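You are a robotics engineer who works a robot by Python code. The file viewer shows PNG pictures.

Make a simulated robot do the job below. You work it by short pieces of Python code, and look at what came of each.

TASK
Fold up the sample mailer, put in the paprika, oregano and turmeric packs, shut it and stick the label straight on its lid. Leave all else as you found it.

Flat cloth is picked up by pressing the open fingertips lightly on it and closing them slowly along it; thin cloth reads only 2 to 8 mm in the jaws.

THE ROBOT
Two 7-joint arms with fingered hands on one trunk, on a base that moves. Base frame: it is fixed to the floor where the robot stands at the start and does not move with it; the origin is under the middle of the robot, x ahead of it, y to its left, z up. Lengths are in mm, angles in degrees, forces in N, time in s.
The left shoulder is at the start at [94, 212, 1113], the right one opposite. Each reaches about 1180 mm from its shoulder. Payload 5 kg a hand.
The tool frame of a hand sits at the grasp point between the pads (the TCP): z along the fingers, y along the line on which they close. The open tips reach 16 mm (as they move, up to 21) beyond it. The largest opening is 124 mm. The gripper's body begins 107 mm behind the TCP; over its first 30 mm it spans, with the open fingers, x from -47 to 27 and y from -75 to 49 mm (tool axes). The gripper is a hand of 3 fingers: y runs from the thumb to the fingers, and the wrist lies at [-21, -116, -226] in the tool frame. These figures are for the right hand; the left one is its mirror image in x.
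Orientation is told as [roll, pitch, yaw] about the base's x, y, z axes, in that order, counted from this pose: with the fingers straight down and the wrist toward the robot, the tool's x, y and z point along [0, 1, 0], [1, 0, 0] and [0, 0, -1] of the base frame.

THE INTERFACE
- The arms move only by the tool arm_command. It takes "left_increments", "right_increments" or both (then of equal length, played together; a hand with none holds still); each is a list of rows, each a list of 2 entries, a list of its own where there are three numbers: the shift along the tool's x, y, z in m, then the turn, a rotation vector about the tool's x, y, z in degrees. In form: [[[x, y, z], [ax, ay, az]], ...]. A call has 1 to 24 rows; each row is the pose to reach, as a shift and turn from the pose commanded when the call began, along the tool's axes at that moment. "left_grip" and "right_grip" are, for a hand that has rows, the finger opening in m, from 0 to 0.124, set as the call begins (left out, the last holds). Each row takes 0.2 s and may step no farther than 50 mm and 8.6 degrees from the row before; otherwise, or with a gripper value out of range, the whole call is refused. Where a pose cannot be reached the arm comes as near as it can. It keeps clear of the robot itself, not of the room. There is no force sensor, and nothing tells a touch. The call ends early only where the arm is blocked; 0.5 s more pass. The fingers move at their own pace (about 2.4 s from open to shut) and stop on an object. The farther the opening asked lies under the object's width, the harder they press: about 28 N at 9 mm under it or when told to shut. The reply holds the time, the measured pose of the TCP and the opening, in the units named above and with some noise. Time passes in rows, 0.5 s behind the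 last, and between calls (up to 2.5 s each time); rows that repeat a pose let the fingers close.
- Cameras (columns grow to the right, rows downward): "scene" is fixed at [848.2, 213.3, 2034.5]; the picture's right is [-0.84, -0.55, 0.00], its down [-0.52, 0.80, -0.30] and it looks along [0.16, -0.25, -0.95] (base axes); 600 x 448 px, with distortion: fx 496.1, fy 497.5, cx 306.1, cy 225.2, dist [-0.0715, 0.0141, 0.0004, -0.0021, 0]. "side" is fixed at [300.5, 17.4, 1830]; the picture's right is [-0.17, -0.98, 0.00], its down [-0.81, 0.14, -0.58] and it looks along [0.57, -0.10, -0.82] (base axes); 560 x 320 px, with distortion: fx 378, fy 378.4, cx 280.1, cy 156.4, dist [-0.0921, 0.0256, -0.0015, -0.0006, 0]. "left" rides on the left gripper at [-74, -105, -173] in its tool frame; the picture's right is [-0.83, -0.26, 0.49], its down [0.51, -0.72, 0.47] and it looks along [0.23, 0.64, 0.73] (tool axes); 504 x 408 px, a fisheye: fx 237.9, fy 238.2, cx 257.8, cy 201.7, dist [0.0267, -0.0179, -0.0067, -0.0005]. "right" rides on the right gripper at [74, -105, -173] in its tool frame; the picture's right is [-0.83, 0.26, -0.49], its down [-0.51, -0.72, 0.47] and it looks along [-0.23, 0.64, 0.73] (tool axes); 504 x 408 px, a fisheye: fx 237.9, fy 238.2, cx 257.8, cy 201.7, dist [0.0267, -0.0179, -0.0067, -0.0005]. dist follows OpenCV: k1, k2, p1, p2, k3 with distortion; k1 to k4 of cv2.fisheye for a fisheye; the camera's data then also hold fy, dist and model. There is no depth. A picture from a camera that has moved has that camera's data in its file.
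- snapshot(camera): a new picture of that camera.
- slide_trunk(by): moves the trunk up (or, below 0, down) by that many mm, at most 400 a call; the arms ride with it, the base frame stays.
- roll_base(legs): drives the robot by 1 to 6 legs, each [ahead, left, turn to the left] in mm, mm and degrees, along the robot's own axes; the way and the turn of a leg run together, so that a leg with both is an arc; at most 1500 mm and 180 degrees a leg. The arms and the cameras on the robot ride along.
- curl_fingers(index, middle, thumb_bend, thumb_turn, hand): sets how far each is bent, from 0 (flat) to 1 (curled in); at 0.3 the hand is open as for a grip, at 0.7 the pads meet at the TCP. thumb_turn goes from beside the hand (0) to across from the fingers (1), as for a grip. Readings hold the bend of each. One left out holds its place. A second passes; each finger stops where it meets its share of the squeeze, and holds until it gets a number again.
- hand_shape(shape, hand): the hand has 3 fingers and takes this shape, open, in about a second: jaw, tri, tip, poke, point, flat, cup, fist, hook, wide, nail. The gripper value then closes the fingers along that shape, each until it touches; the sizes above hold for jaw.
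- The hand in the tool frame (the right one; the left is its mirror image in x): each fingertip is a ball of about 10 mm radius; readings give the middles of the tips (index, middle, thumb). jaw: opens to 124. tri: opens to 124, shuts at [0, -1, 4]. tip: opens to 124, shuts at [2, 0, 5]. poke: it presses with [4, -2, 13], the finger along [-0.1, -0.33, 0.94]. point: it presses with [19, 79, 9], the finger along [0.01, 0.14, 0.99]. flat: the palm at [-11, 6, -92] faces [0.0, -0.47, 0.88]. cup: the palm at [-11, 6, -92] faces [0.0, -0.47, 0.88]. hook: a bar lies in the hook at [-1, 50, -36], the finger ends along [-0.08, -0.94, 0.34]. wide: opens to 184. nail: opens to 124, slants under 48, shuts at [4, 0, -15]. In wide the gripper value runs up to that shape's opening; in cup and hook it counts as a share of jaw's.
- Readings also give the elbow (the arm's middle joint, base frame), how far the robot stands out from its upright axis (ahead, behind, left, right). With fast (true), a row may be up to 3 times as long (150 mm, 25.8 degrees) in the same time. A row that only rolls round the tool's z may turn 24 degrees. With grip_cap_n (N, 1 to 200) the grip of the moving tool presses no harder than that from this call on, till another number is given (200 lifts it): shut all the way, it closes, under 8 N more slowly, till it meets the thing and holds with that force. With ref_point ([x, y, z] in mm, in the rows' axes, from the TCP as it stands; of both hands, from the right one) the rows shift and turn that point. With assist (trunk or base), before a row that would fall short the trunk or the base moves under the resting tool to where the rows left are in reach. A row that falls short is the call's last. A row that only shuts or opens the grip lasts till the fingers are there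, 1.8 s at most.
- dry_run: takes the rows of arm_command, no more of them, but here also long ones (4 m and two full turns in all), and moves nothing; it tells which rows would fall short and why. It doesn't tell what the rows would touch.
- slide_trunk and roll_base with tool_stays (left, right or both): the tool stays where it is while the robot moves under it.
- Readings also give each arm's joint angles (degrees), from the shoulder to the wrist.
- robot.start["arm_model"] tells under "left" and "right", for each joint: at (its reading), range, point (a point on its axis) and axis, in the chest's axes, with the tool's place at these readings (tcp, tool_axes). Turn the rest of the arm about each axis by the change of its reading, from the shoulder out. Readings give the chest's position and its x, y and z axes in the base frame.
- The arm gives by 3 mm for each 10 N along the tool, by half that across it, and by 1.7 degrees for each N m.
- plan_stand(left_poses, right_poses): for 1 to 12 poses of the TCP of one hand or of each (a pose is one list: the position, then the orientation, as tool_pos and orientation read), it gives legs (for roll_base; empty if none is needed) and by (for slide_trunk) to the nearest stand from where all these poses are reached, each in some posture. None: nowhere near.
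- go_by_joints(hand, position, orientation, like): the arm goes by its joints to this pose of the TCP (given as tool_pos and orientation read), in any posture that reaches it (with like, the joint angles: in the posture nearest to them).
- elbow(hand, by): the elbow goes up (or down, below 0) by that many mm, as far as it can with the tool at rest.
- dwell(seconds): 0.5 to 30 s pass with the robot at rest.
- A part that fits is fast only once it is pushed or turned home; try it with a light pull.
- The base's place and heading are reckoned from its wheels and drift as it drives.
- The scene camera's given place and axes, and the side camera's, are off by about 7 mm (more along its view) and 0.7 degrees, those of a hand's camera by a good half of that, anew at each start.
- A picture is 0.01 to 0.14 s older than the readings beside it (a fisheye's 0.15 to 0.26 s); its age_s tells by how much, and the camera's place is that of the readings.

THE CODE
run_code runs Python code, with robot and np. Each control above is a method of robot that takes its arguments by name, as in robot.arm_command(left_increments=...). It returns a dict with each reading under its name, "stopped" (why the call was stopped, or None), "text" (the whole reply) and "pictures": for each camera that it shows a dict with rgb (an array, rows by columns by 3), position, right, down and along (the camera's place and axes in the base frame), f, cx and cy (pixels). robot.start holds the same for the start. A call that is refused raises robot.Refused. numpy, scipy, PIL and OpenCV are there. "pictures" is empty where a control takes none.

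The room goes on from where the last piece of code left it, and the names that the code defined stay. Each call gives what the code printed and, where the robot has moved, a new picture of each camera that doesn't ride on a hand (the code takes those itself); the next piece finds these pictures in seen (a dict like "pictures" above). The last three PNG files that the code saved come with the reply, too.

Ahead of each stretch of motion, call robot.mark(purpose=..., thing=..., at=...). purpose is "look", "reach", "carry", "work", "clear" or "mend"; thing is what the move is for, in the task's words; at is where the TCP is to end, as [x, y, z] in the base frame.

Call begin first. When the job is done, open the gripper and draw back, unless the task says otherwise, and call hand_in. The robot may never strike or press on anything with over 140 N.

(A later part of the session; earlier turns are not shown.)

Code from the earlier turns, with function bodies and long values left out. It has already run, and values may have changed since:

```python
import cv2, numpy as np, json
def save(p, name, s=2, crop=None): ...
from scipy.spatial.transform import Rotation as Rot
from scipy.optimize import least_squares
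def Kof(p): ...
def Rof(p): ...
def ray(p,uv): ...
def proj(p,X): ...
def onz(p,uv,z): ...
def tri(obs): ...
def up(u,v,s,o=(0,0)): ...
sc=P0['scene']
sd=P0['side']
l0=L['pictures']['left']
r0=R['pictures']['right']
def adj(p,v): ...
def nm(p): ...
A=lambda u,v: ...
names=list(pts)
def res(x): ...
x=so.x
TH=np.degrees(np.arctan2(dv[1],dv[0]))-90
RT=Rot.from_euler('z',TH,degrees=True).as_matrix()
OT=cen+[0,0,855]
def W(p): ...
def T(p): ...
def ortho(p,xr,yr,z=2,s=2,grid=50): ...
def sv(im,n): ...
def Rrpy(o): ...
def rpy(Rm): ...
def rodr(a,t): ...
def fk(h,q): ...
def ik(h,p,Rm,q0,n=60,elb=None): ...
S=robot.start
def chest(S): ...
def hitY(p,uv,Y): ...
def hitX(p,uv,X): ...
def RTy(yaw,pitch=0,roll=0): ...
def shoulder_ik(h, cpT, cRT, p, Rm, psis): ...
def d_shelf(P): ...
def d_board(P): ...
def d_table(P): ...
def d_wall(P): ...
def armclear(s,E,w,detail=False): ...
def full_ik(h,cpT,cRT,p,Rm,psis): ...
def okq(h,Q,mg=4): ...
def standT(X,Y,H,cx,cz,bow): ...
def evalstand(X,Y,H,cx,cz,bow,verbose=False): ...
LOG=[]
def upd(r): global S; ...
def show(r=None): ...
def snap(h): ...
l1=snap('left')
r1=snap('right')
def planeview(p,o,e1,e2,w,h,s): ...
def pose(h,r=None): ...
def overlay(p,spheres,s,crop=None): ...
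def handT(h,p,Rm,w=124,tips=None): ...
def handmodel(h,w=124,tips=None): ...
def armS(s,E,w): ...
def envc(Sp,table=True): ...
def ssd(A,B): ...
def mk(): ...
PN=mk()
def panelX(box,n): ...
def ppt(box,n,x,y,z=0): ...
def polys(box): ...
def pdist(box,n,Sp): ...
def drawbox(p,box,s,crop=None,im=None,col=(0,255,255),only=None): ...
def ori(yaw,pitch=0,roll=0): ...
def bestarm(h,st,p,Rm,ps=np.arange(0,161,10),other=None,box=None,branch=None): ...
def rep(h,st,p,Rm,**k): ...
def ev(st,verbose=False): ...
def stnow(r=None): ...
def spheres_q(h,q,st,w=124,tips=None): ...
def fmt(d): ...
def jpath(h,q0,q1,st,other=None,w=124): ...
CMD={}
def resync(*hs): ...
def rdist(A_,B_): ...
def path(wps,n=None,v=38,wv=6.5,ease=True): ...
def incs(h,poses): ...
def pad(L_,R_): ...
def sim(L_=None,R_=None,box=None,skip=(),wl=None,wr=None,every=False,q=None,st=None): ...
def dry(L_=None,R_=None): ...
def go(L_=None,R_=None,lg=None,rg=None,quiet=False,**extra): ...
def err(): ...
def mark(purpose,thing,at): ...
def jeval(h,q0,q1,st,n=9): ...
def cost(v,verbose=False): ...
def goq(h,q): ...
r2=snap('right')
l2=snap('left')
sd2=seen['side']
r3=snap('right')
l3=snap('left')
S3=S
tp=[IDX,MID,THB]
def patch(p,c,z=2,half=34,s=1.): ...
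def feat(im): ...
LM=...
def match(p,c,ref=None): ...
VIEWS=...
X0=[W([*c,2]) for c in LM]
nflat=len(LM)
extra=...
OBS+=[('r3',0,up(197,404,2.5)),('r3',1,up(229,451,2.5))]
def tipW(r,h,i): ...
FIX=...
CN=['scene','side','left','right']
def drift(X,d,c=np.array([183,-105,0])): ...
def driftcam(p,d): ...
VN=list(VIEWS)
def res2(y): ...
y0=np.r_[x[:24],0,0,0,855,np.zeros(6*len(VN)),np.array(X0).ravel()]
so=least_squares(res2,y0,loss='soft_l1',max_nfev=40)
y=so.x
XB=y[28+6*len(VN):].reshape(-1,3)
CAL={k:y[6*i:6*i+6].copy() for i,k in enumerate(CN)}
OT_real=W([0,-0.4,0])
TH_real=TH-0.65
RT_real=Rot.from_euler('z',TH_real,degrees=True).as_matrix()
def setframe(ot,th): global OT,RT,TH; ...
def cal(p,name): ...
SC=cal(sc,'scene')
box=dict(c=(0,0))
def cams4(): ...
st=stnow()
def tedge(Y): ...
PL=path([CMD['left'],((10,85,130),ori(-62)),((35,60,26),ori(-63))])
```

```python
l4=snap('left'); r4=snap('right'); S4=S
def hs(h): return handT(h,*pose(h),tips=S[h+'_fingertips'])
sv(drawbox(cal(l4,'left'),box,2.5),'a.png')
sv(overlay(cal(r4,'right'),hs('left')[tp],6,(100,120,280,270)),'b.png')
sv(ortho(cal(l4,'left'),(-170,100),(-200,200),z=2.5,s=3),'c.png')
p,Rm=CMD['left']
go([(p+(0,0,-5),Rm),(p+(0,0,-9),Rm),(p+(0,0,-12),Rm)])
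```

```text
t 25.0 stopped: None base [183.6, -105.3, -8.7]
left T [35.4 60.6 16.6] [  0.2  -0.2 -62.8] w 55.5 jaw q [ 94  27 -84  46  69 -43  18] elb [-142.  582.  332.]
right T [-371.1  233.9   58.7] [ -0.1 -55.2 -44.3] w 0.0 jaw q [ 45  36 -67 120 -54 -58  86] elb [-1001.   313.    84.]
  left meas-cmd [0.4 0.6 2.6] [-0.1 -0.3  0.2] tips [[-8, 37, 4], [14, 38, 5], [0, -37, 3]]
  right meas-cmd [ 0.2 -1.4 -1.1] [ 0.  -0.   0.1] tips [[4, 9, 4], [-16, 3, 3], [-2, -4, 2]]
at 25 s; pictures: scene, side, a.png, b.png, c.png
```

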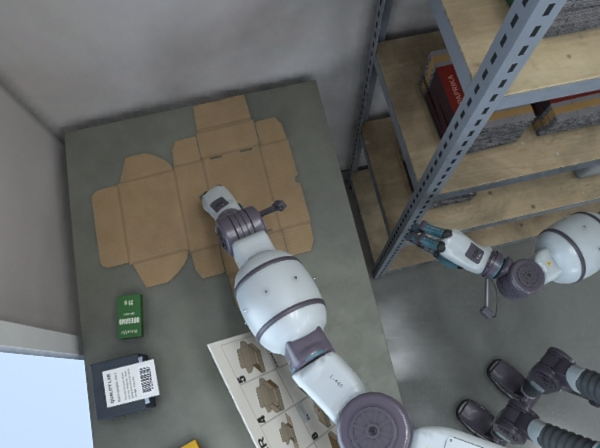

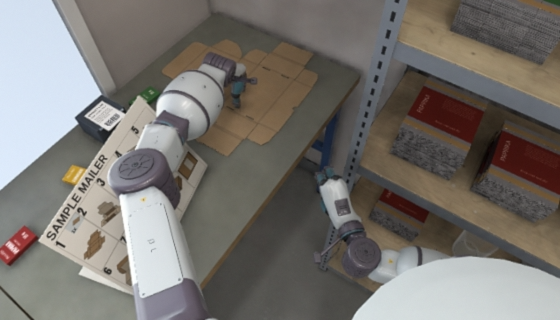

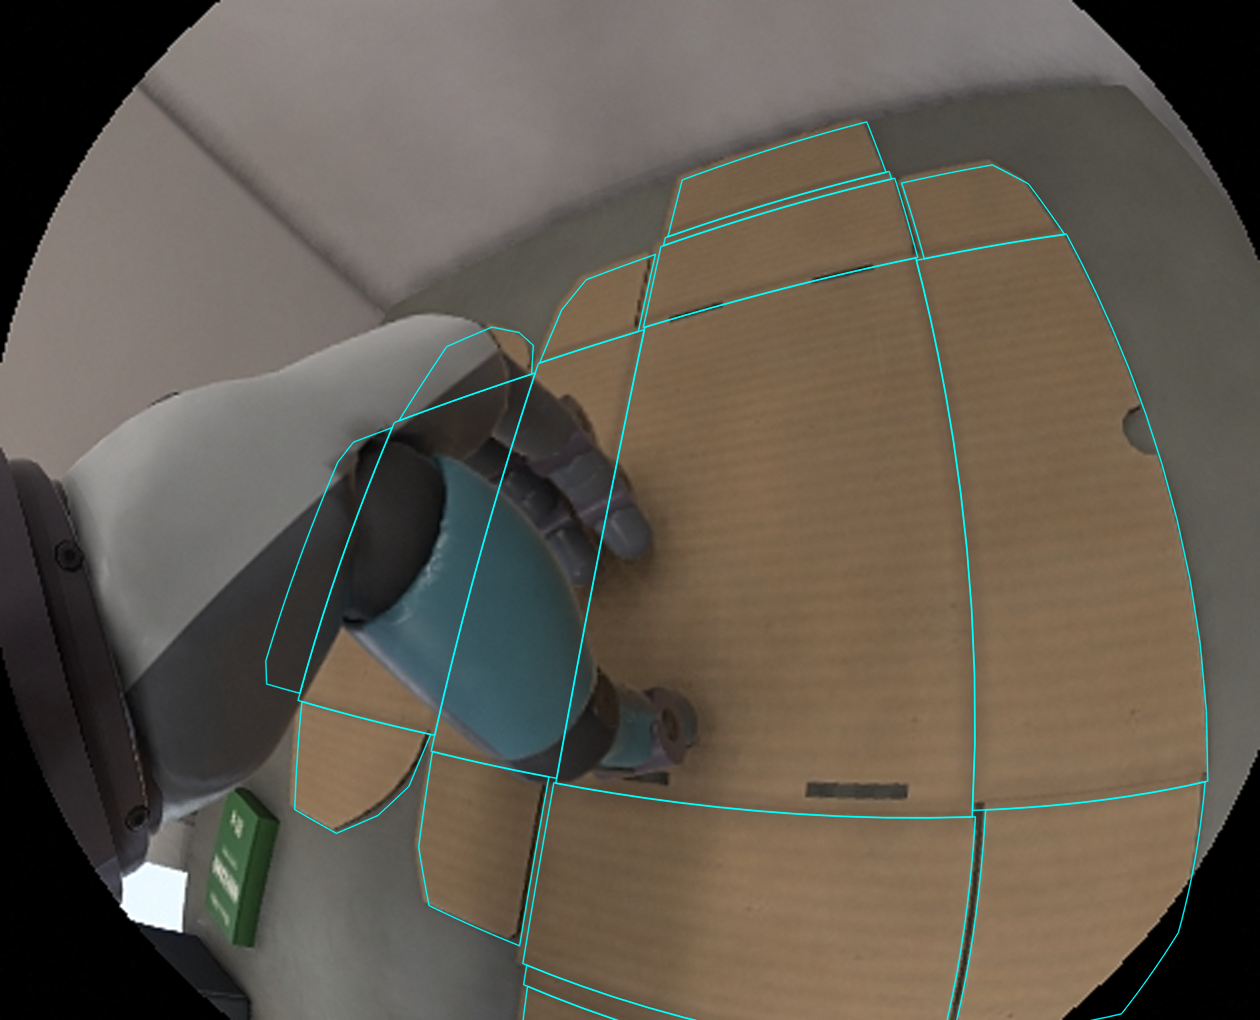

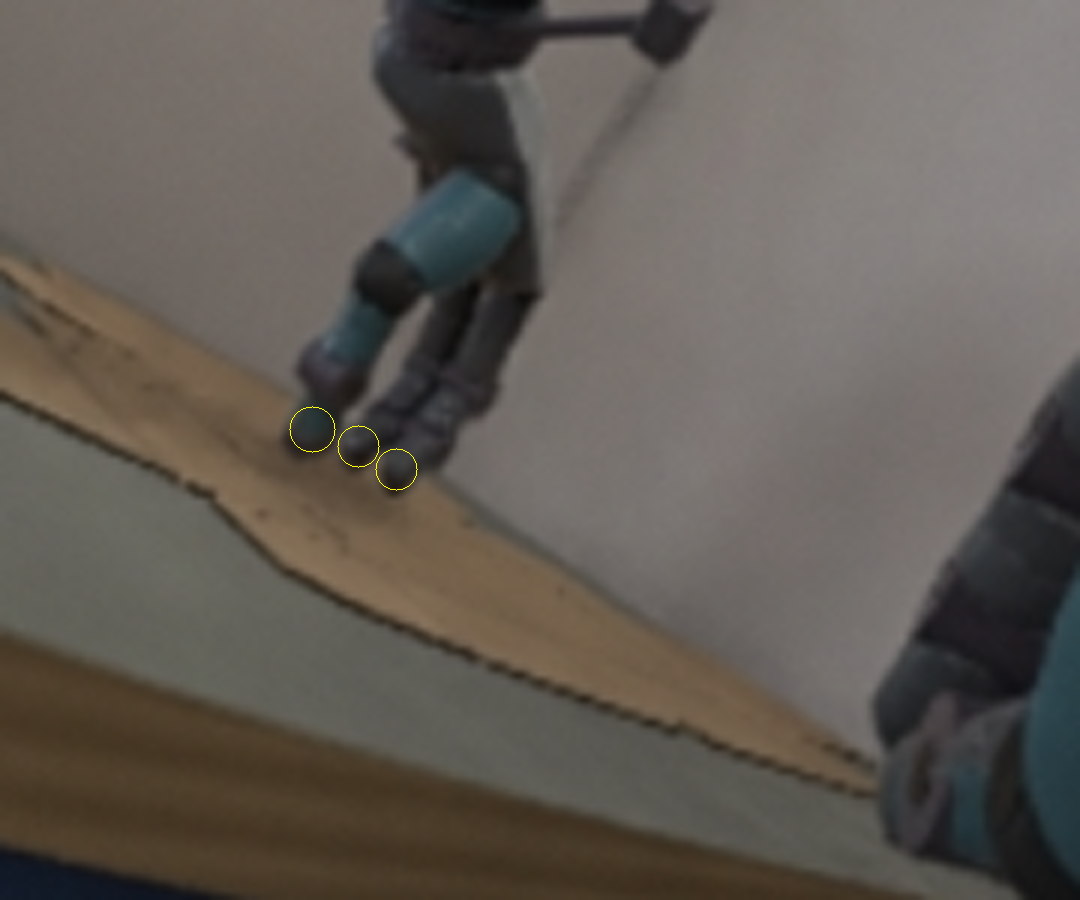

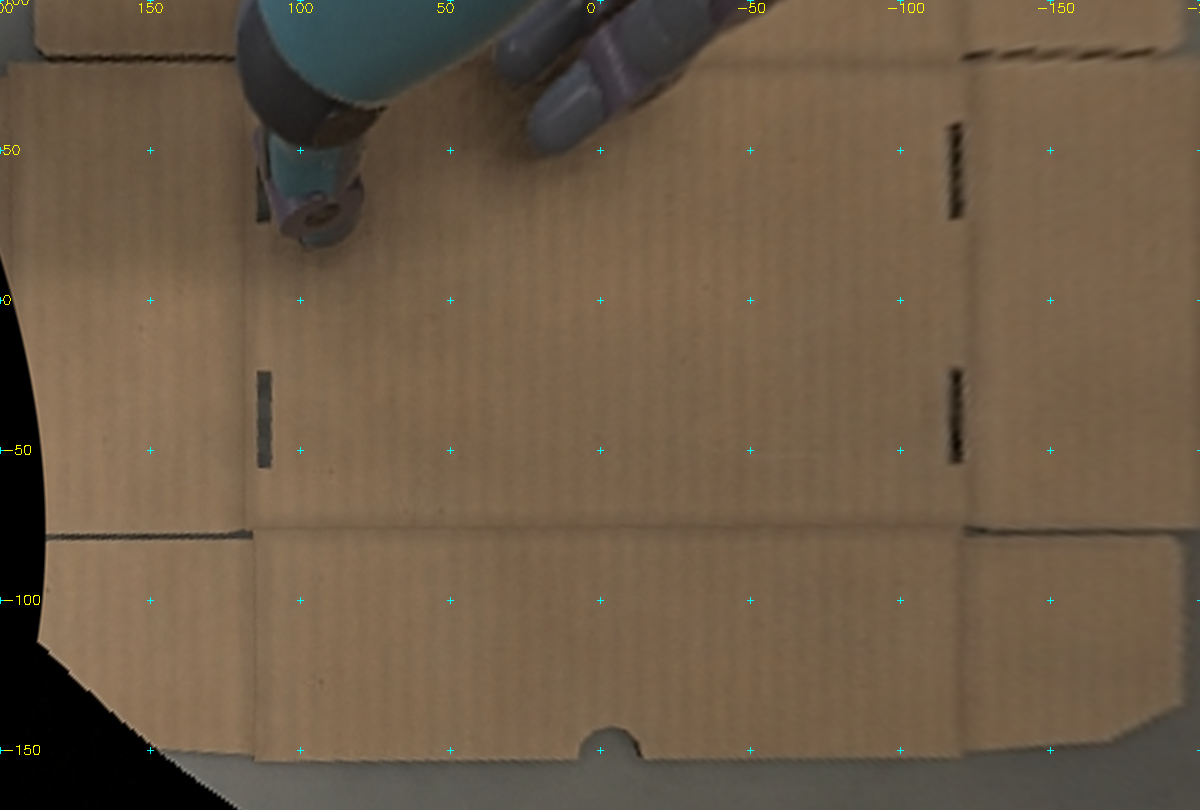

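```python
p,Rm=CMD['left']; p=p+(0,0,-0.5)
PL=path([CMD['left'],(p+(-75,15,0),Rm),(p+(-135,55,0),Rm),(p+(-155,105,0),Rm)],v=22)
sim(PL,None); dry(PL)
mark('carry','sample mailer',p+(-155,105,0))
go(PL)
C=cams4(); box=dict(c=(-155,102))
sv(drawbox(C['left'],box,2.5),'a.png'); sv(drawbox(C['right'],box,2.5),'b.png'); sv(drawbox(C['scene'],box,4,(120,120,450,380)),'c.png')
```

```text
13 rows | l.lim:46@0 l.board:38@12 l.table:-1@5 arms:119@12
  q {'left': [92, 44, -88, 89, 47, -53, 53], 'right': [45, 36, -67, 120, -54, -58, 86]}
  dry: every row is in reach
t 28.1 stopped: None base [183.6, -105.3, -8.7]
left T [-119.4  165.8   15.3] [ -0.1  -0.6 -62.9] w 57.8 jaw q [ 92  44 -88  89  46 -53  53] elb [-87. 708. 331.]
right T [-371.2  234.2   58.6] [ -0.1 -55.2 -44.3] w 0.0 jaw q [ 45  36 -67 120 -54 -58  86] elb [-1001.   312.    85.]
  left meas-cmd [0.6 0.8 1.8] [-0.6 -0.2  0.1] tips [[-8, 39, 4], [15, 38, 4], [0, -40, 4]]
  right meas-cmd [ 0.1 -1.2 -1.2] [ 0.  -0.   0.1] tips [[4, 9, 4], [-16, 3, 3], [-2, -4, 2]]
at 28 s; pictures: scene, side, a.png, b.png, c.png
```

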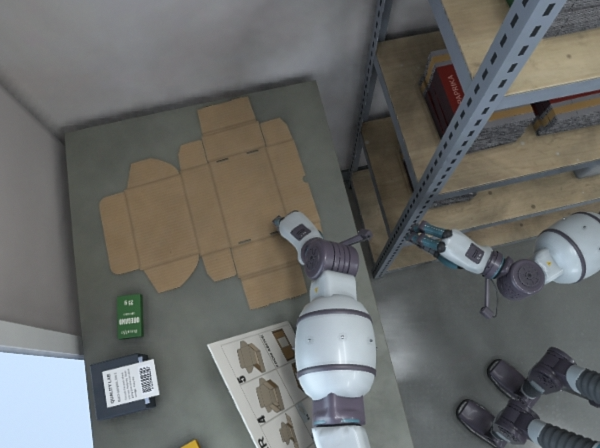

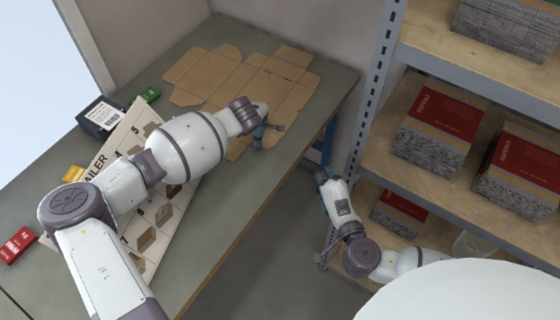

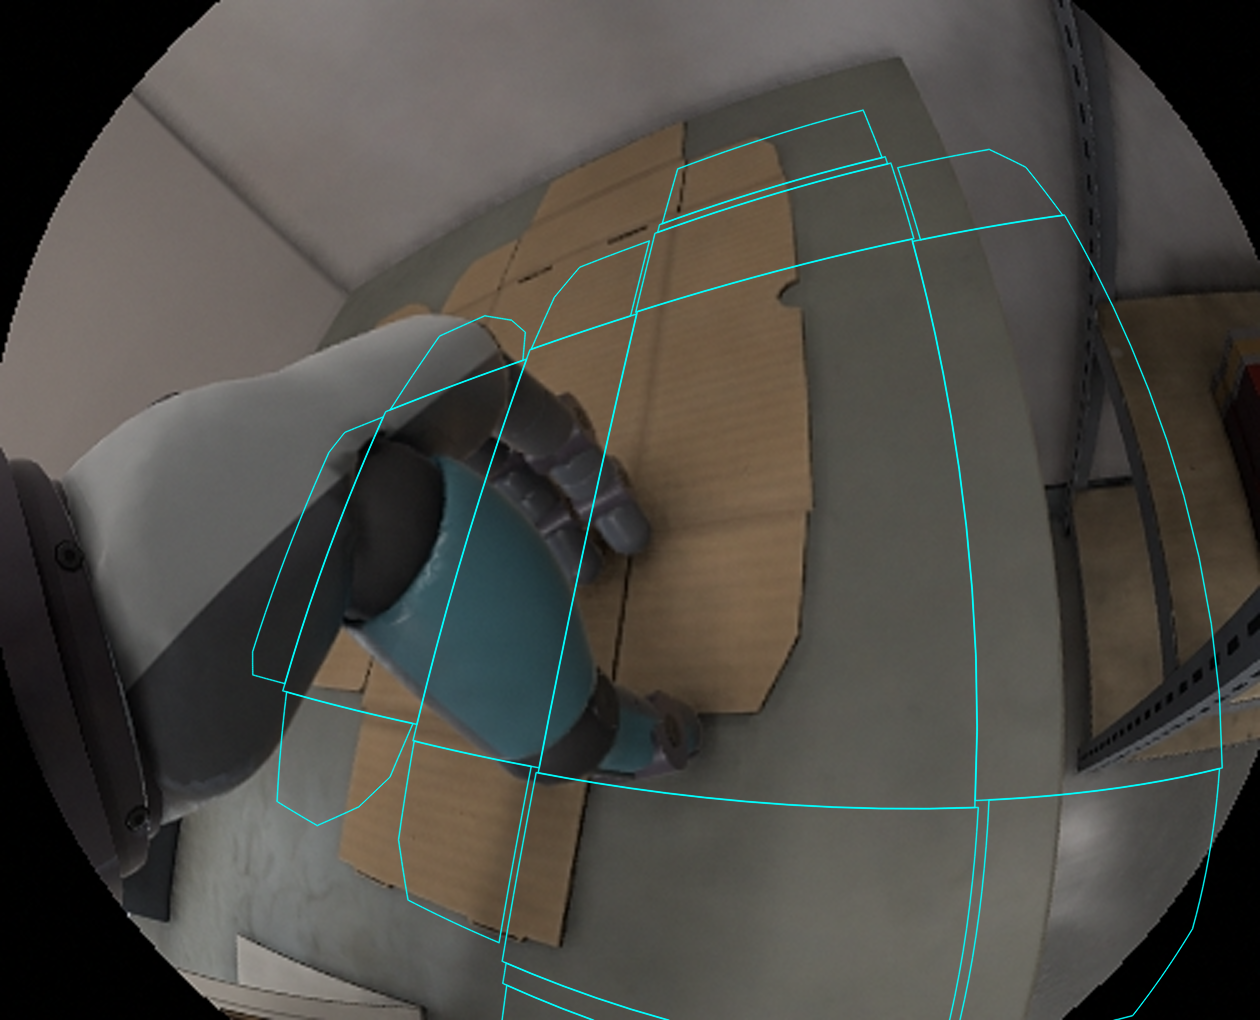

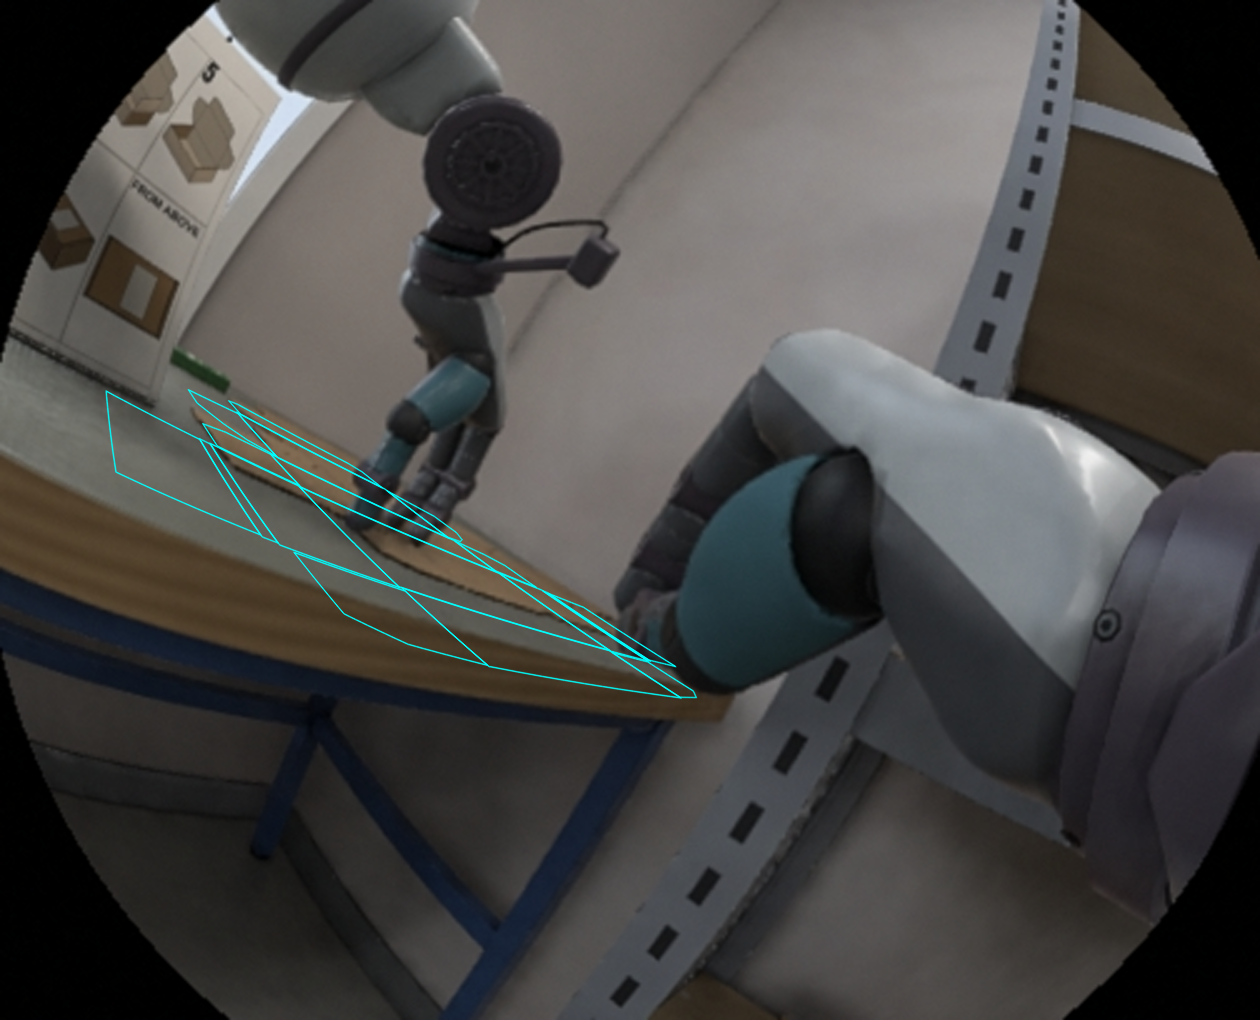

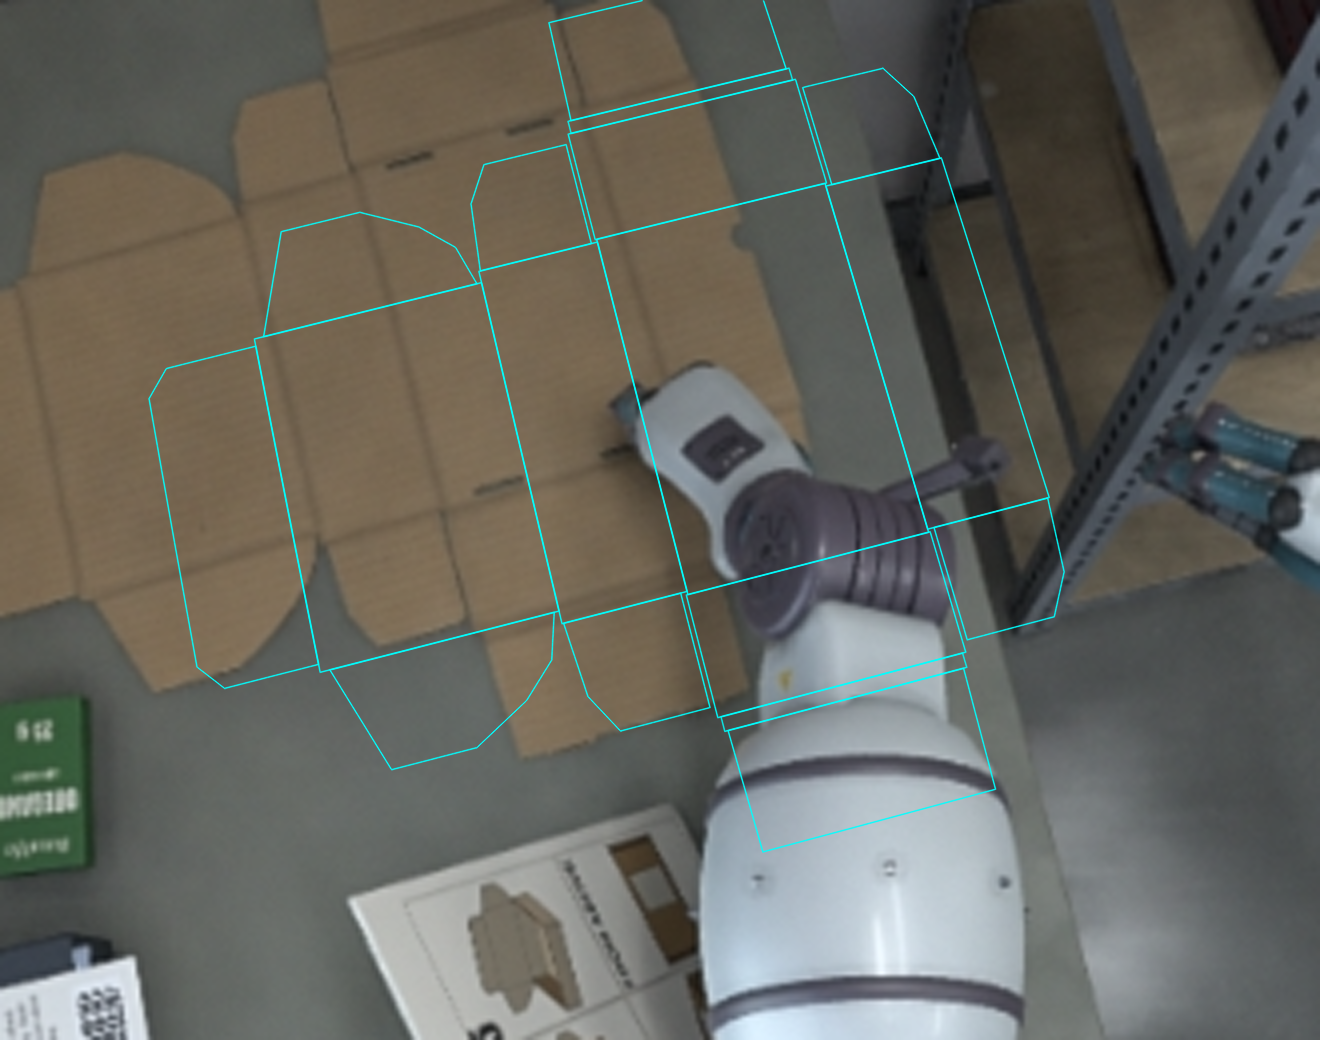

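```python
save(C['left'],'a.png',10,(220,180,320,310))
save(C['right'],'b.png',12,(120,160,220,235))
sv(np.hstack([ortho(C['left'],(-220,60),(0,330),z=1.6,s=2.5)]),'c.png')
print([ (pose('left')[0]+pose('left')[1]@t).round(1) for t in S['left_fingertips']], S['left_bend'])
```

```text
[array([-108.6,  127. ,   11.4]), array([-88.4, 138.5,  12.2]), array([-137.5,  201.3,   10.5])] [0.51, 0.52, 0.52, 1.0]
at 28 s; pictures: a.png, b.png, c.png
```

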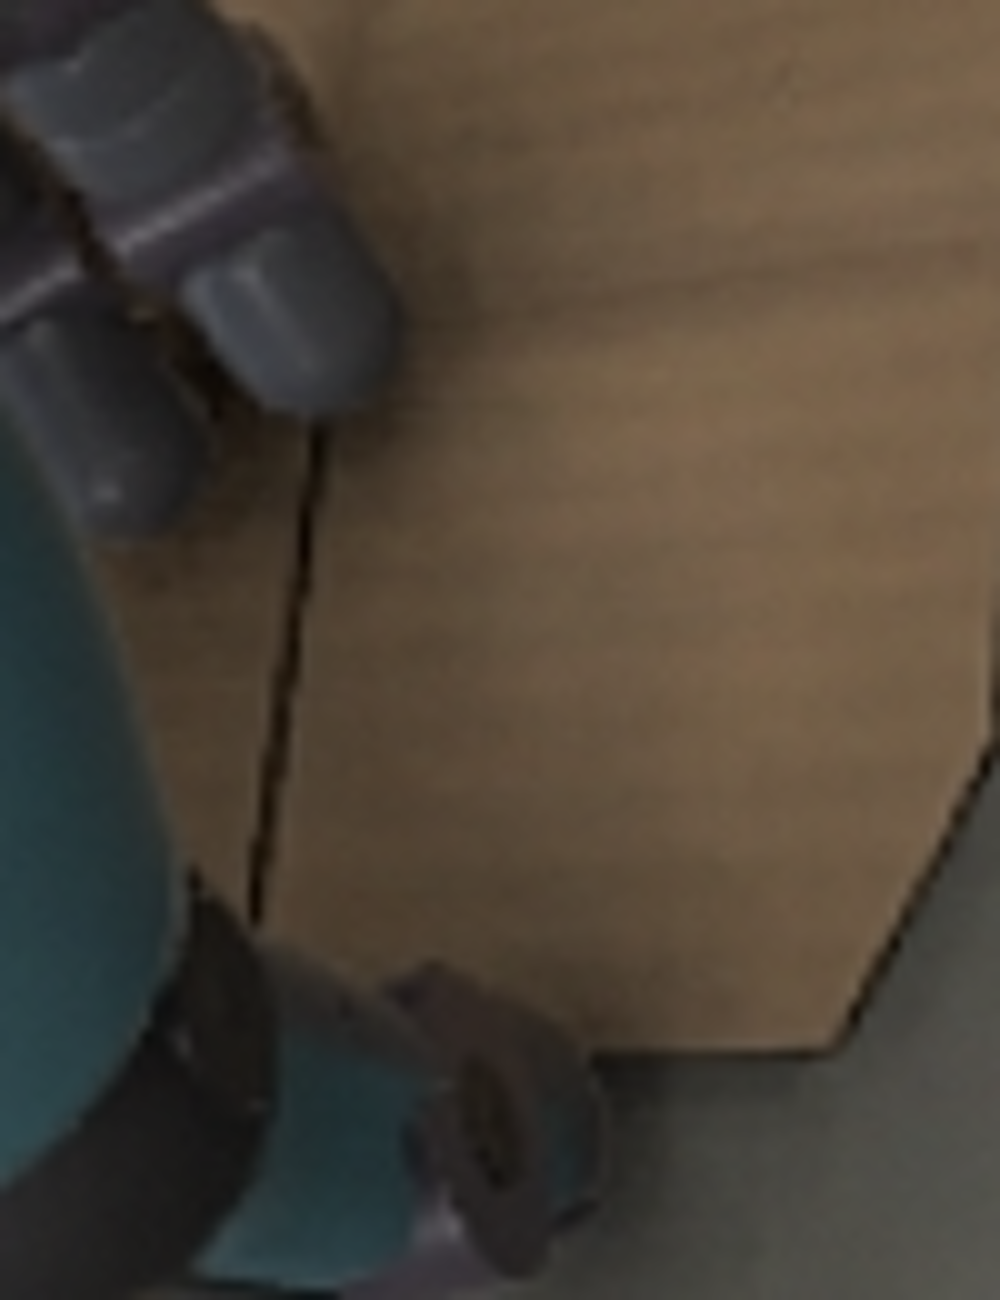

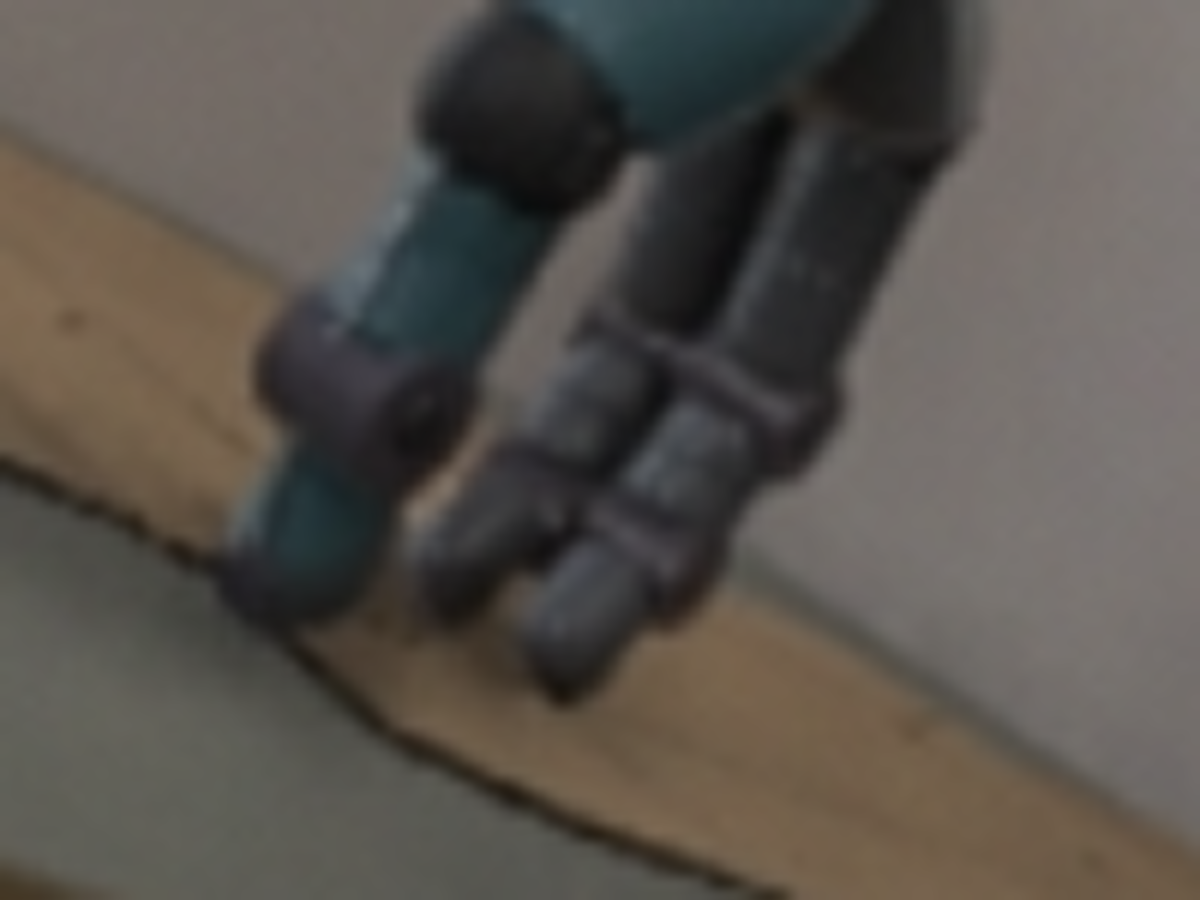

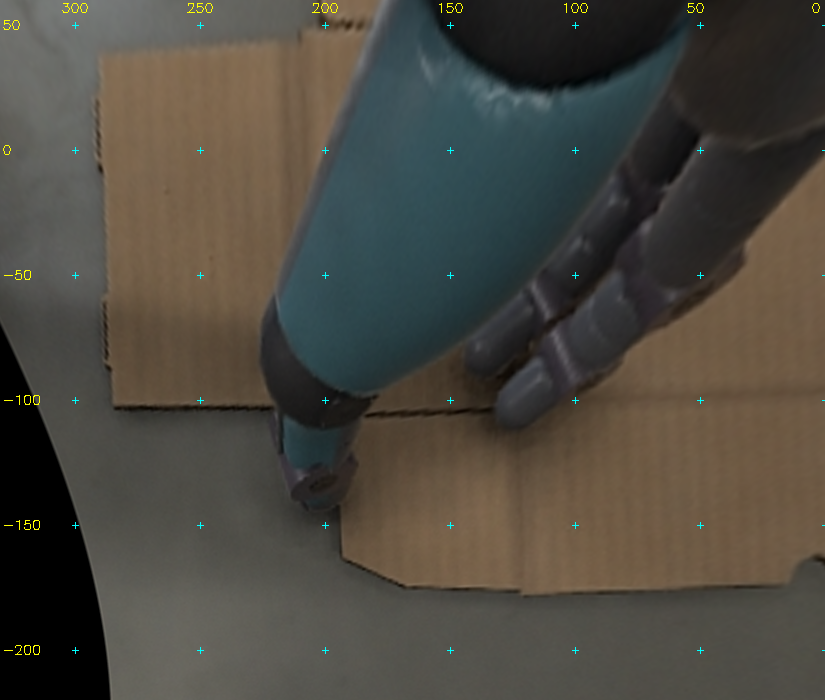

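```python
box=dict(c=(-22,4),yaw=1.7)
p,Rm=CMD['left']
PL=path([CMD['left'],(p+(8,-5,22),Rm),((-40,105,45),ori(-70)),((10,65,32),ori(-75))])
sim(PL,None,box,wl=124); dry(PL)
mark('mend','sample mailer',(10,65,-10))
go(PL,lg=124,quiet=True)
r=upd(robot.hand_shape(shape='wide',hand='left')); show(); err(); print(S['left_bend'])
```

```text
7 rows | l.lim:48@6 l.board:41@0 l.table:17@6 l.base:14@6 l.F:18@0 l.SL:16@6 l.B:16@6
  q {'left': [95, 30, -84, 50, 79, -43, 3], 'right': [45, 36, -67, 120, -54, -58, 86]}
  dry: every row is in reach
t 31.2 stopped: None base [183.6, -105.3, -8.7]
left T [ 9.  66.6 32.8] [  0.    0.  -74.9] w 175.8 wide q [ 95  30 -83  51  78 -44   4] elb [-133.  597.  339.]
right T [-371.   233.6   58.3] [ -0.1 -55.1 -44.3] w 0.0 jaw q [ 45  36 -67 120 -54 -58  86] elb [-998.  313.   84.]
  left meas-cmd [-1.   1.6  0.8] [0.  0.  0.1] tips [[-8, 101, -18], [16, 99, -16], [0, -102, -19]]
  right meas-cmd [ 0.3 -1.7 -1.5] [0.1 0.  0.1] tips [[4, 9, 4], [-16, 3, 3], [-2, -4, 2]]
[0.15, 0.17, 0.0, 1.0]
at 31 s; pictures: scene, side
```

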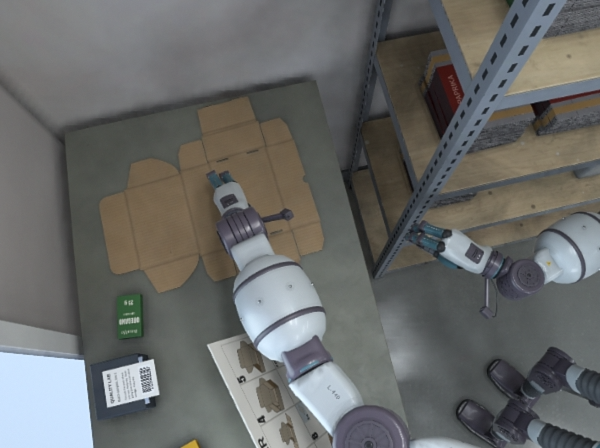

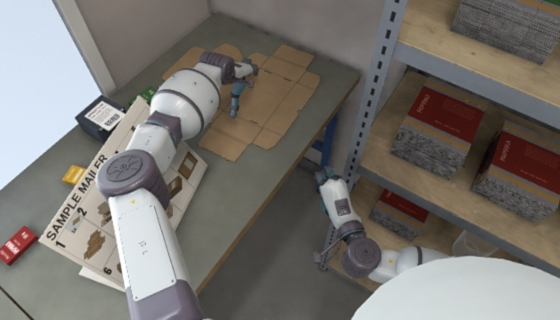

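```python
Rm=CMD['left'][1]; p=np.array([10,65,-13.])
go([(p+(0,0,z),Rm) for z in(32,18,9,4,1,0)])
print(S['left_bend'])
mark('carry','sample mailer',p+(-133,105,0))
go([(p+(-d,d*0.2,0),Rm) for d in(5,15,28,40)])
l5=cal(snap('left'),'left')
sv(drawbox(l5,dict(c=(-62,12),yaw=1.7),2.5),'a.png')
```

```text
t 32.9 stopped: None base [183.6, -105.3, -8.7]
left T [11.4 64.6 -9. ] [  0.1  -0.5 -75. ] w 184.1 wide q [ 92  28 -83  46  79 -40   1] elb [-142.  590.  317.]
right T [-371.3  234.3   58.4] [ -0.1 -55.1 -44.3] w 0.0 jaw q [ 45  36 -67 120 -54 -58  86] elb [-1001.   316.    84.]
  left meas-cmd [ 1.4 -0.4  4. ] [-0.5 -0.2  0. ] tips [[-9, 101, -19], [16, 102, -19], [0, -104, -20]]
  right meas-cmd [ 0.  -1.1 -1.4] [0.1 0.  0.1] tips [[4, 9, 4], [-16, 3, 3], [-2, -4, 2]]
[0.15, 0.16, 0.0, 1.0]
t 34.2 stopped: None base [183.6, -105.3, -8.7]
left T [-29.3  73.1  -9.3] [  0.3  -0.6 -74.8] w 183.7 wide q [ 93  31 -86  57  72 -40  12] elb [-130.  612.  321.]
right T [-371.2  233.9   59. ] [ -0.1 -55.2 -44.3] w 0.0 jaw q [ 45  36 -67 120 -54 -58  86] elb [-1000.   312.    83.]
  left meas-cmd [0.7 0.1 3.7] [-0.5 -0.4  0.2] tips [[-9, 101, -19], [16, 103, -18], [0, -104, -20]]
  right meas-cmd [ 0.1 -1.5 -0.8] [ 0.  -0.   0.1] tips [[4, 9, 4], [-16, 3, 3], [-2, -4, 2]]
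at 34 s; pictures: scene, side, a.png
```

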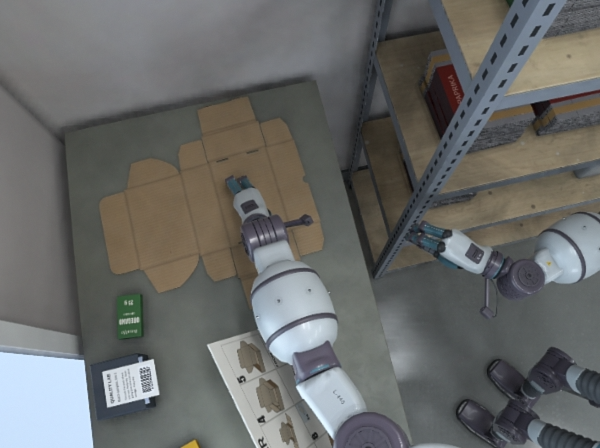

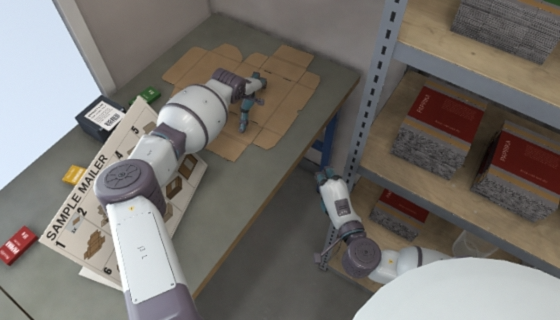

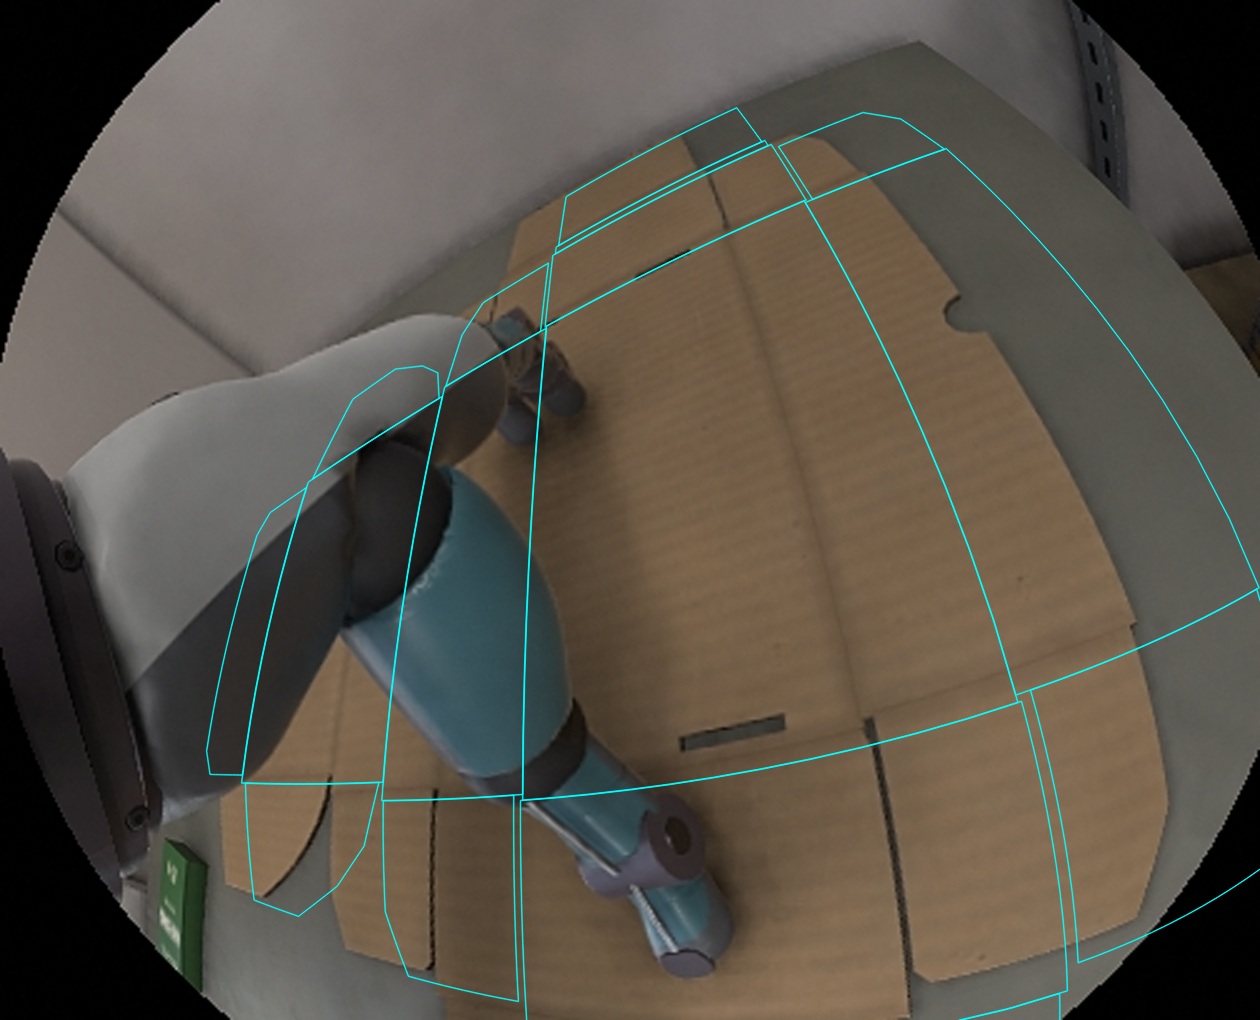

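```python
from matplotlib.path import Path as MP
g=np.mgrid[-160:380:8,-284:285:8].reshape(2,-1).T.astype(float); ins=np.zeros(len(g),bool)
for n in PN: ins|=MP(np.array(PN[n][3])).contains_points(g)
G=g[ins]; print(G.mean(0),len(G)*64/1e6)
from scipy.optimize import minimize_scalar
def pull(c,yaw,a,dirs):
    c=np.array(c,float); out=[]
    for d in dirs:
        Rz=Rot.from_euler('z',yaw,degrees=True).as_matrix()[:2,:2]; r=(G-a)@Rz.T; A_=c+Rz@a
        f=lambda w:np.linalg.norm(np.array(d)+w*np.c_[-r[:,1],r[:,0]],axis=1).mean()
        w=minimize_scalar(f,bounds=(-.2,.2),method='bounded').x; yaw+=np.degrees(w)
        Rz=Rot.from_euler('z',yaw,degrees=True).as_matrix()[:2,:2]; c=A_+d-Rz@a
        out.append(dict(c=tuple(c.round(1)),yaw=round(yaw,1)))
    return out
for a,d in(((151,140),(-10,0)),((151,140),(-10,3)),((151,140),(-10,-3)),((72,215),(-10,0)),((292,122),(-10,0)),((292,122),(-10,-3))):
    print(a,d)
    for b in pull((-22,4),1.7,np.array(a,float),[d]*18)[7::3]:
        print('  ',b,[ppt(b,n,*q)[:2].round().tolist() for n,q in(('F',(-154,118)),('F',(-154,-118)),('IL',(-71,280)),('tuck',(374,100)),('IR',(-71,-280)))])
```

```text
Traceback (most recent call last):
  File "code32", line 2, in <module>
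    from matplotlib.path import Path as MP
ModuleNotFoundError: No module named 'matplotlib'
at 34 s; pictures: none, as the robot has not moved
```

```python
g=np.mgrid[-160:380:8,-284:285:8].reshape(2,-1).T.astype(float)
G=np.array([q for q in g if any(cv2.pointPolygonTest(np.array(PN[n][3],np.float32),tuple(q),False)>=0 for n in PN)]); print(G.mean(0),len(G)*64/1e6)
from scipy.optimize import minimize_scalar
def pull(c,yaw,a,dirs):
    c=np.array(c,float); out=[]
    for d in dirs:
        Rz=Rot.from_euler('z',yaw,degrees=True).as_matrix()[:2,:2]; r=(G-a)@Rz.T; A_=c+Rz@a
        f=lambda w:np.linalg.norm(np.array(d)+w*np.c_[-r[:,1],r[:,0]],axis=1).mean()
        w=minimize_scalar(f,bounds=(-.2,.2),method='bounded').x; yaw+=np.degrees(w)
        Rz=Rot.from_euler('z',yaw,degrees=True).as_matrix()[:2,:2]; c=A_+d-Rz@a
        out.append(dict(c=tuple(c.round(1).tolist()),yaw=round(float(yaw),1)))
    return out
for a,d in(((151,140),(-10,0)),((151,140),(-10,3)),((151,140),(-10,-3)),((72,215),(-10,0)),((292,122),(-10,0)),((292,122),(-10,-3))):
    print(a,d)
    for b in pull((-22,4),1.7,np.array(a,float),[d]*18)[7::3]:
        print('  ',b,[ppt(b,n,*q)[:2].round().tolist() for n,q in(('F',(-154,118)),('F',(-154,-118)),('IL',(-71,280)),('tuck',(374,100)),('IR',(-71,-280)))])
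```

```text
[76.11816468  0.        ] 0.203648
(151, 140) (-10, 0)
   {'c': (-67.3, -24.3), 'yaw': 14.2} [[-246.0, 52.0], [-188.0, -176.0], [-205.0, 230.0], [271.0, 164.0], [-67.0, -313.0]]
   {'c': (-82.7, -33.0), 'yaw': 18.9} [[-267.0, 29.0], [-190.0, -195.0], [-241.0, 209.0], [239.0, 183.0], [-59.0, -321.0]]
   {'c': (-97.3, -40.4), 'yaw': 23.7} [[-286.0, 6.0], [-191.0, -210.0], [-275.0, 187.0], [205.0, 201.0], [-50.0, -325.0]]
   {'c': (-111.4, -46.6), 'yaw': 28.4} [[-303.0, -16.0], [-191.0, -224.0], [-307.0, 166.0], [170.0, 219.0], [-41.0, -327.0]]
(151, 140) (-10, 3)
   {'c': (-65.0, -1.8), 'yaw': 14.9} [[-244.0, 73.0], [-183.0, -155.0], [-206.0, 251.0], [271.0, 191.0], [-62.0, -291.0]]
   {'c': (-79.4, -1.7), 'yaw': 19.9} [[-264.0, 57.0], [-184.0, -165.0], [-241.0, 237.0], [238.0, 220.0], [-51.0, -289.0]]
   {'c': (-93.1, -0.2), 'yaw': 24.9} [[-282.0, 42.0], [-183.0, -172.0], [-275.0, 224.0], [204.0, 248.0], [-40.0, -284.0]]
   {'c': (-106.3, 2.8), 'yaw': 29.9} [[-299.0, 28.0], [-181.0, -176.0], [-307.0, 210.0], [168.0, 276.0], [-28.0, -275.0]]
(151, 140) (-10, -3)
   {'c': (-68.8, -47.3), 'yaw': 13.7} [[-246.0, 31.0], [-190.0, -198.0], [-204.0, 208.0], [271.0, 138.0], [-71.0, -336.0]]
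   {'c': (-84.3, -65.1), 'yaw': 18.4} [[-268.0, -2.0], [-193.0, -226.0], [-240.0, 178.0], [239.0, 148.0], [-63.0, -353.0]]
   {'c': (-98.7, -81.8), 'yaw': 23.2} [[-287.0, -34.0], [-194.0, -251.0], [-274.0, 148.0], [206.0, 157.0], [-54.0, -367.0]]
   {'c': (-112.3, -97.3), 'yaw': 28.2} [[-304.0, -66.0], [-192.0, -274.0], [-307.0, 116.0], [170.0, 168.0], [-43.0, -378.0]]
(72, 215) (-10, 0)
   {'c': (-55.2, -4.9), 'yaw': 13.8} [[-233.0, 73.0], [-177.0, -156.0], [-191.0, 250.0], [284.0, 181.0], [-57.0, -294.0]]
   {'c': (-67.6, -5.7), 'yaw': 18.2} [[-251.0, 58.0], [-177.0, -166.0], [-223.0, 238.0], [256.0, 206.0], [-48.0, -294.0]]
   {'c': (-80.0, -5.1), 'yaw': 22.7} [[-268.0, 44.0], [-177.0, -173.0], [-254.0, 226.0], [226.0, 231.0], [-37.0, -291.0]]
   {'c': (-92.7, -3.2), 'yaw': 27.1} [[-284.0, 32.0], [-176.0, -178.0], [-283.0, 214.0], [195.0, 256.0], [-28.0, -285.0]]
(292, 122) (-10, 0)
   {'c': (-81.9, -33.4), 'yaw': 9.4} [[-253.0, 58.0], [-215.0, -175.0], [-198.0, 231.0], [271.0, 126.0], [-106.0, -321.0]]
   {'c': (-102.0, -48.2), 'yaw': 12.6} [[-278.0, 33.0], [-227.0, -197.0], [-232.0, 210.0], [241.0, 131.0], [-110.0, -337.0]]
   {'c': (-120.7, -63.3), 'yaw': 16.0} [[-301.0, 8.0], [-236.0, -219.0], [-266.0, 186.0], [211.0, 136.0], [-112.0, -352.0]]
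   {'c': (-137.8, -78.4), 'yaw': 19.6} [[-322.0, -19.0], [-243.0, -241.0], [-299.0, 162.0], [181.0, 141.0], [-111.0, -366.0]]
(292, 122) (-10, -3)
   {'c': (-92.0, -40.1), 'yaw': 5.8} [[-257.0, 62.0], [-233.0, -173.0], [-191.0, 231.0], [270.0, 97.0], [-134.0, -326.0]]
   {'c': (-117.2, -57.8), 'yaw': 7.6} [[-285.0, 39.0], [-254.0, -195.0], [-225.0, 210.0], [240.0, 91.0], [-151.0, -345.0]]
   {'c': (-141.6, -76.0), 'yaw': 9.5} [[-313.0, 15.0], [-274.0, -218.0], [-258.0, 188.0], [211.0, 84.0], [-165.0, -364.0]]
   {'c': (-165.1, -94.8), 'yaw': 11.6} [[-340.0, -10.0], [-292.0, -241.0], [-291.0, 165.0], [181.0, 78.0], [-178.0, -383.0]]
at 34 s; pictures: none, as the robot has not moved
```

```python
def obox(im,box,xr,yr,s,col=(0,255,255)):
    for n,pg in polys(box).items():
        cv2.polylines(im,[(np.c_[(yr[1]-pg[:,1])*s,(xr[1]-pg[:,0])*s]*16).astype(np.int32)],True,col,1,cv2.LINE_AA,4)
    return im
box=dict(c=(-22,4),yaw=1.7)
xr,yr=(-220,400),(-330,330)
sv(obox(ortho(cal(seen['scene'],'scene'),xr,yr,1.5,2,0),box,xr,yr,2),'a.png')
def tcp_for(tipT,Rm,tip): return np.array(tipT,float)-Rm@np.array(tip,float)
tipI=np.array(S['left_fingertips'][0]); Rh=ori(-25,-6)
hk=ppt(box,'base',160,148); hk[2]=10.3
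dirs=[(-10,1.2)]*7+[(-10,4)]*10
for b in pull((-22,4),1.7,np.array([151,146.]),dirs)[1::3]:
    print('  ',b,[ppt(b,n,*q)[:2].round().tolist() for n,q in(('F',(-154,118)),('IL',(-71,280)),('tuck',(374,88)),('tuck',(360,105)),('IR',(-71,-280)))])
p0=tcp_for(hk,Rh,tipI); print(hk,p0)
P1=path([CMD['left'],(CMD['left'][0]+(5,10,32),ori(-70)),(p0+(0,0,30),Rh),(p0+(0,0,-2.5),Rh)])
q=sim(P1,None,box); dry(P1)
P2=path([P1[-1],(p0+(-75,9,-2.5),Rh),(p0+(-175,49,-2.5),Rh)],v=18)
q=sim(P2,None,q=q)
```

```text
{'c': (-33.5, -1.5), 'yaw': 4.9} [[-197.0, 103.0], [-128.0, 271.0], [332.0, 118.0], [316.0, 134.0], [-80.0, -287.0]]
   {'c': (-49.9, -8.8), 'yaw': 9.6} [[-221.0, 82.0], [-167.0, 255.0], [304.0, 140.0], [288.0, 155.0], [-73.0, -297.0]]
   {'c': (-65.0, -12.3), 'yaw': 14.5} [[-244.0, 63.0], [-204.0, 241.0], [275.0, 167.0], [257.0, 179.0], [-64.0, -301.0]]
   {'c': (-78.6, -9.4), 'yaw': 19.6} [[-263.0, 50.0], [-239.0, 231.0], [244.0, 199.0], [225.0, 210.0], [-52.0, -297.0]]
   {'c': (-91.4, -5.0), 'yaw': 24.7} [[-281.0, 38.0], [-273.0, 220.0], [212.0, 231.0], [192.0, 241.0], [-39.0, -289.0]]
   {'c': (-103.7, 1.0), 'yaw': 29.8} [[-296.0, 27.0], [-304.0, 209.0], [177.0, 263.0], [157.0, 271.0], [-26.0, -277.0]]
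[133.53897349 156.68145835  10.3       ] [ 44.89589452 207.94680619   2.21800396]
12 rows | l.lim:49@10 l.board:42@11 l.table:-4@11 l.base:16@0 l.SL:19@0 l.eBL:-0@11 l.dL:1@11 l.B:20@11 l.IL:18@11
  q {'left': [94, 42, -89, 71, 51, -64, 72], 'right': [45, 36, -67, 120, -54, -58, 86]}
  dry: every row is in reach
14 rows | l.lim:37@13 l.board:30@13 l.table:-3@0 arms:112@13
  q {'left': [92, 46, -91, 99, 43, -78, 93], 'right': [45, 36, -67, 120, -54, -58, 86]}
at 34 s; pictures: scene, side, a.png
```

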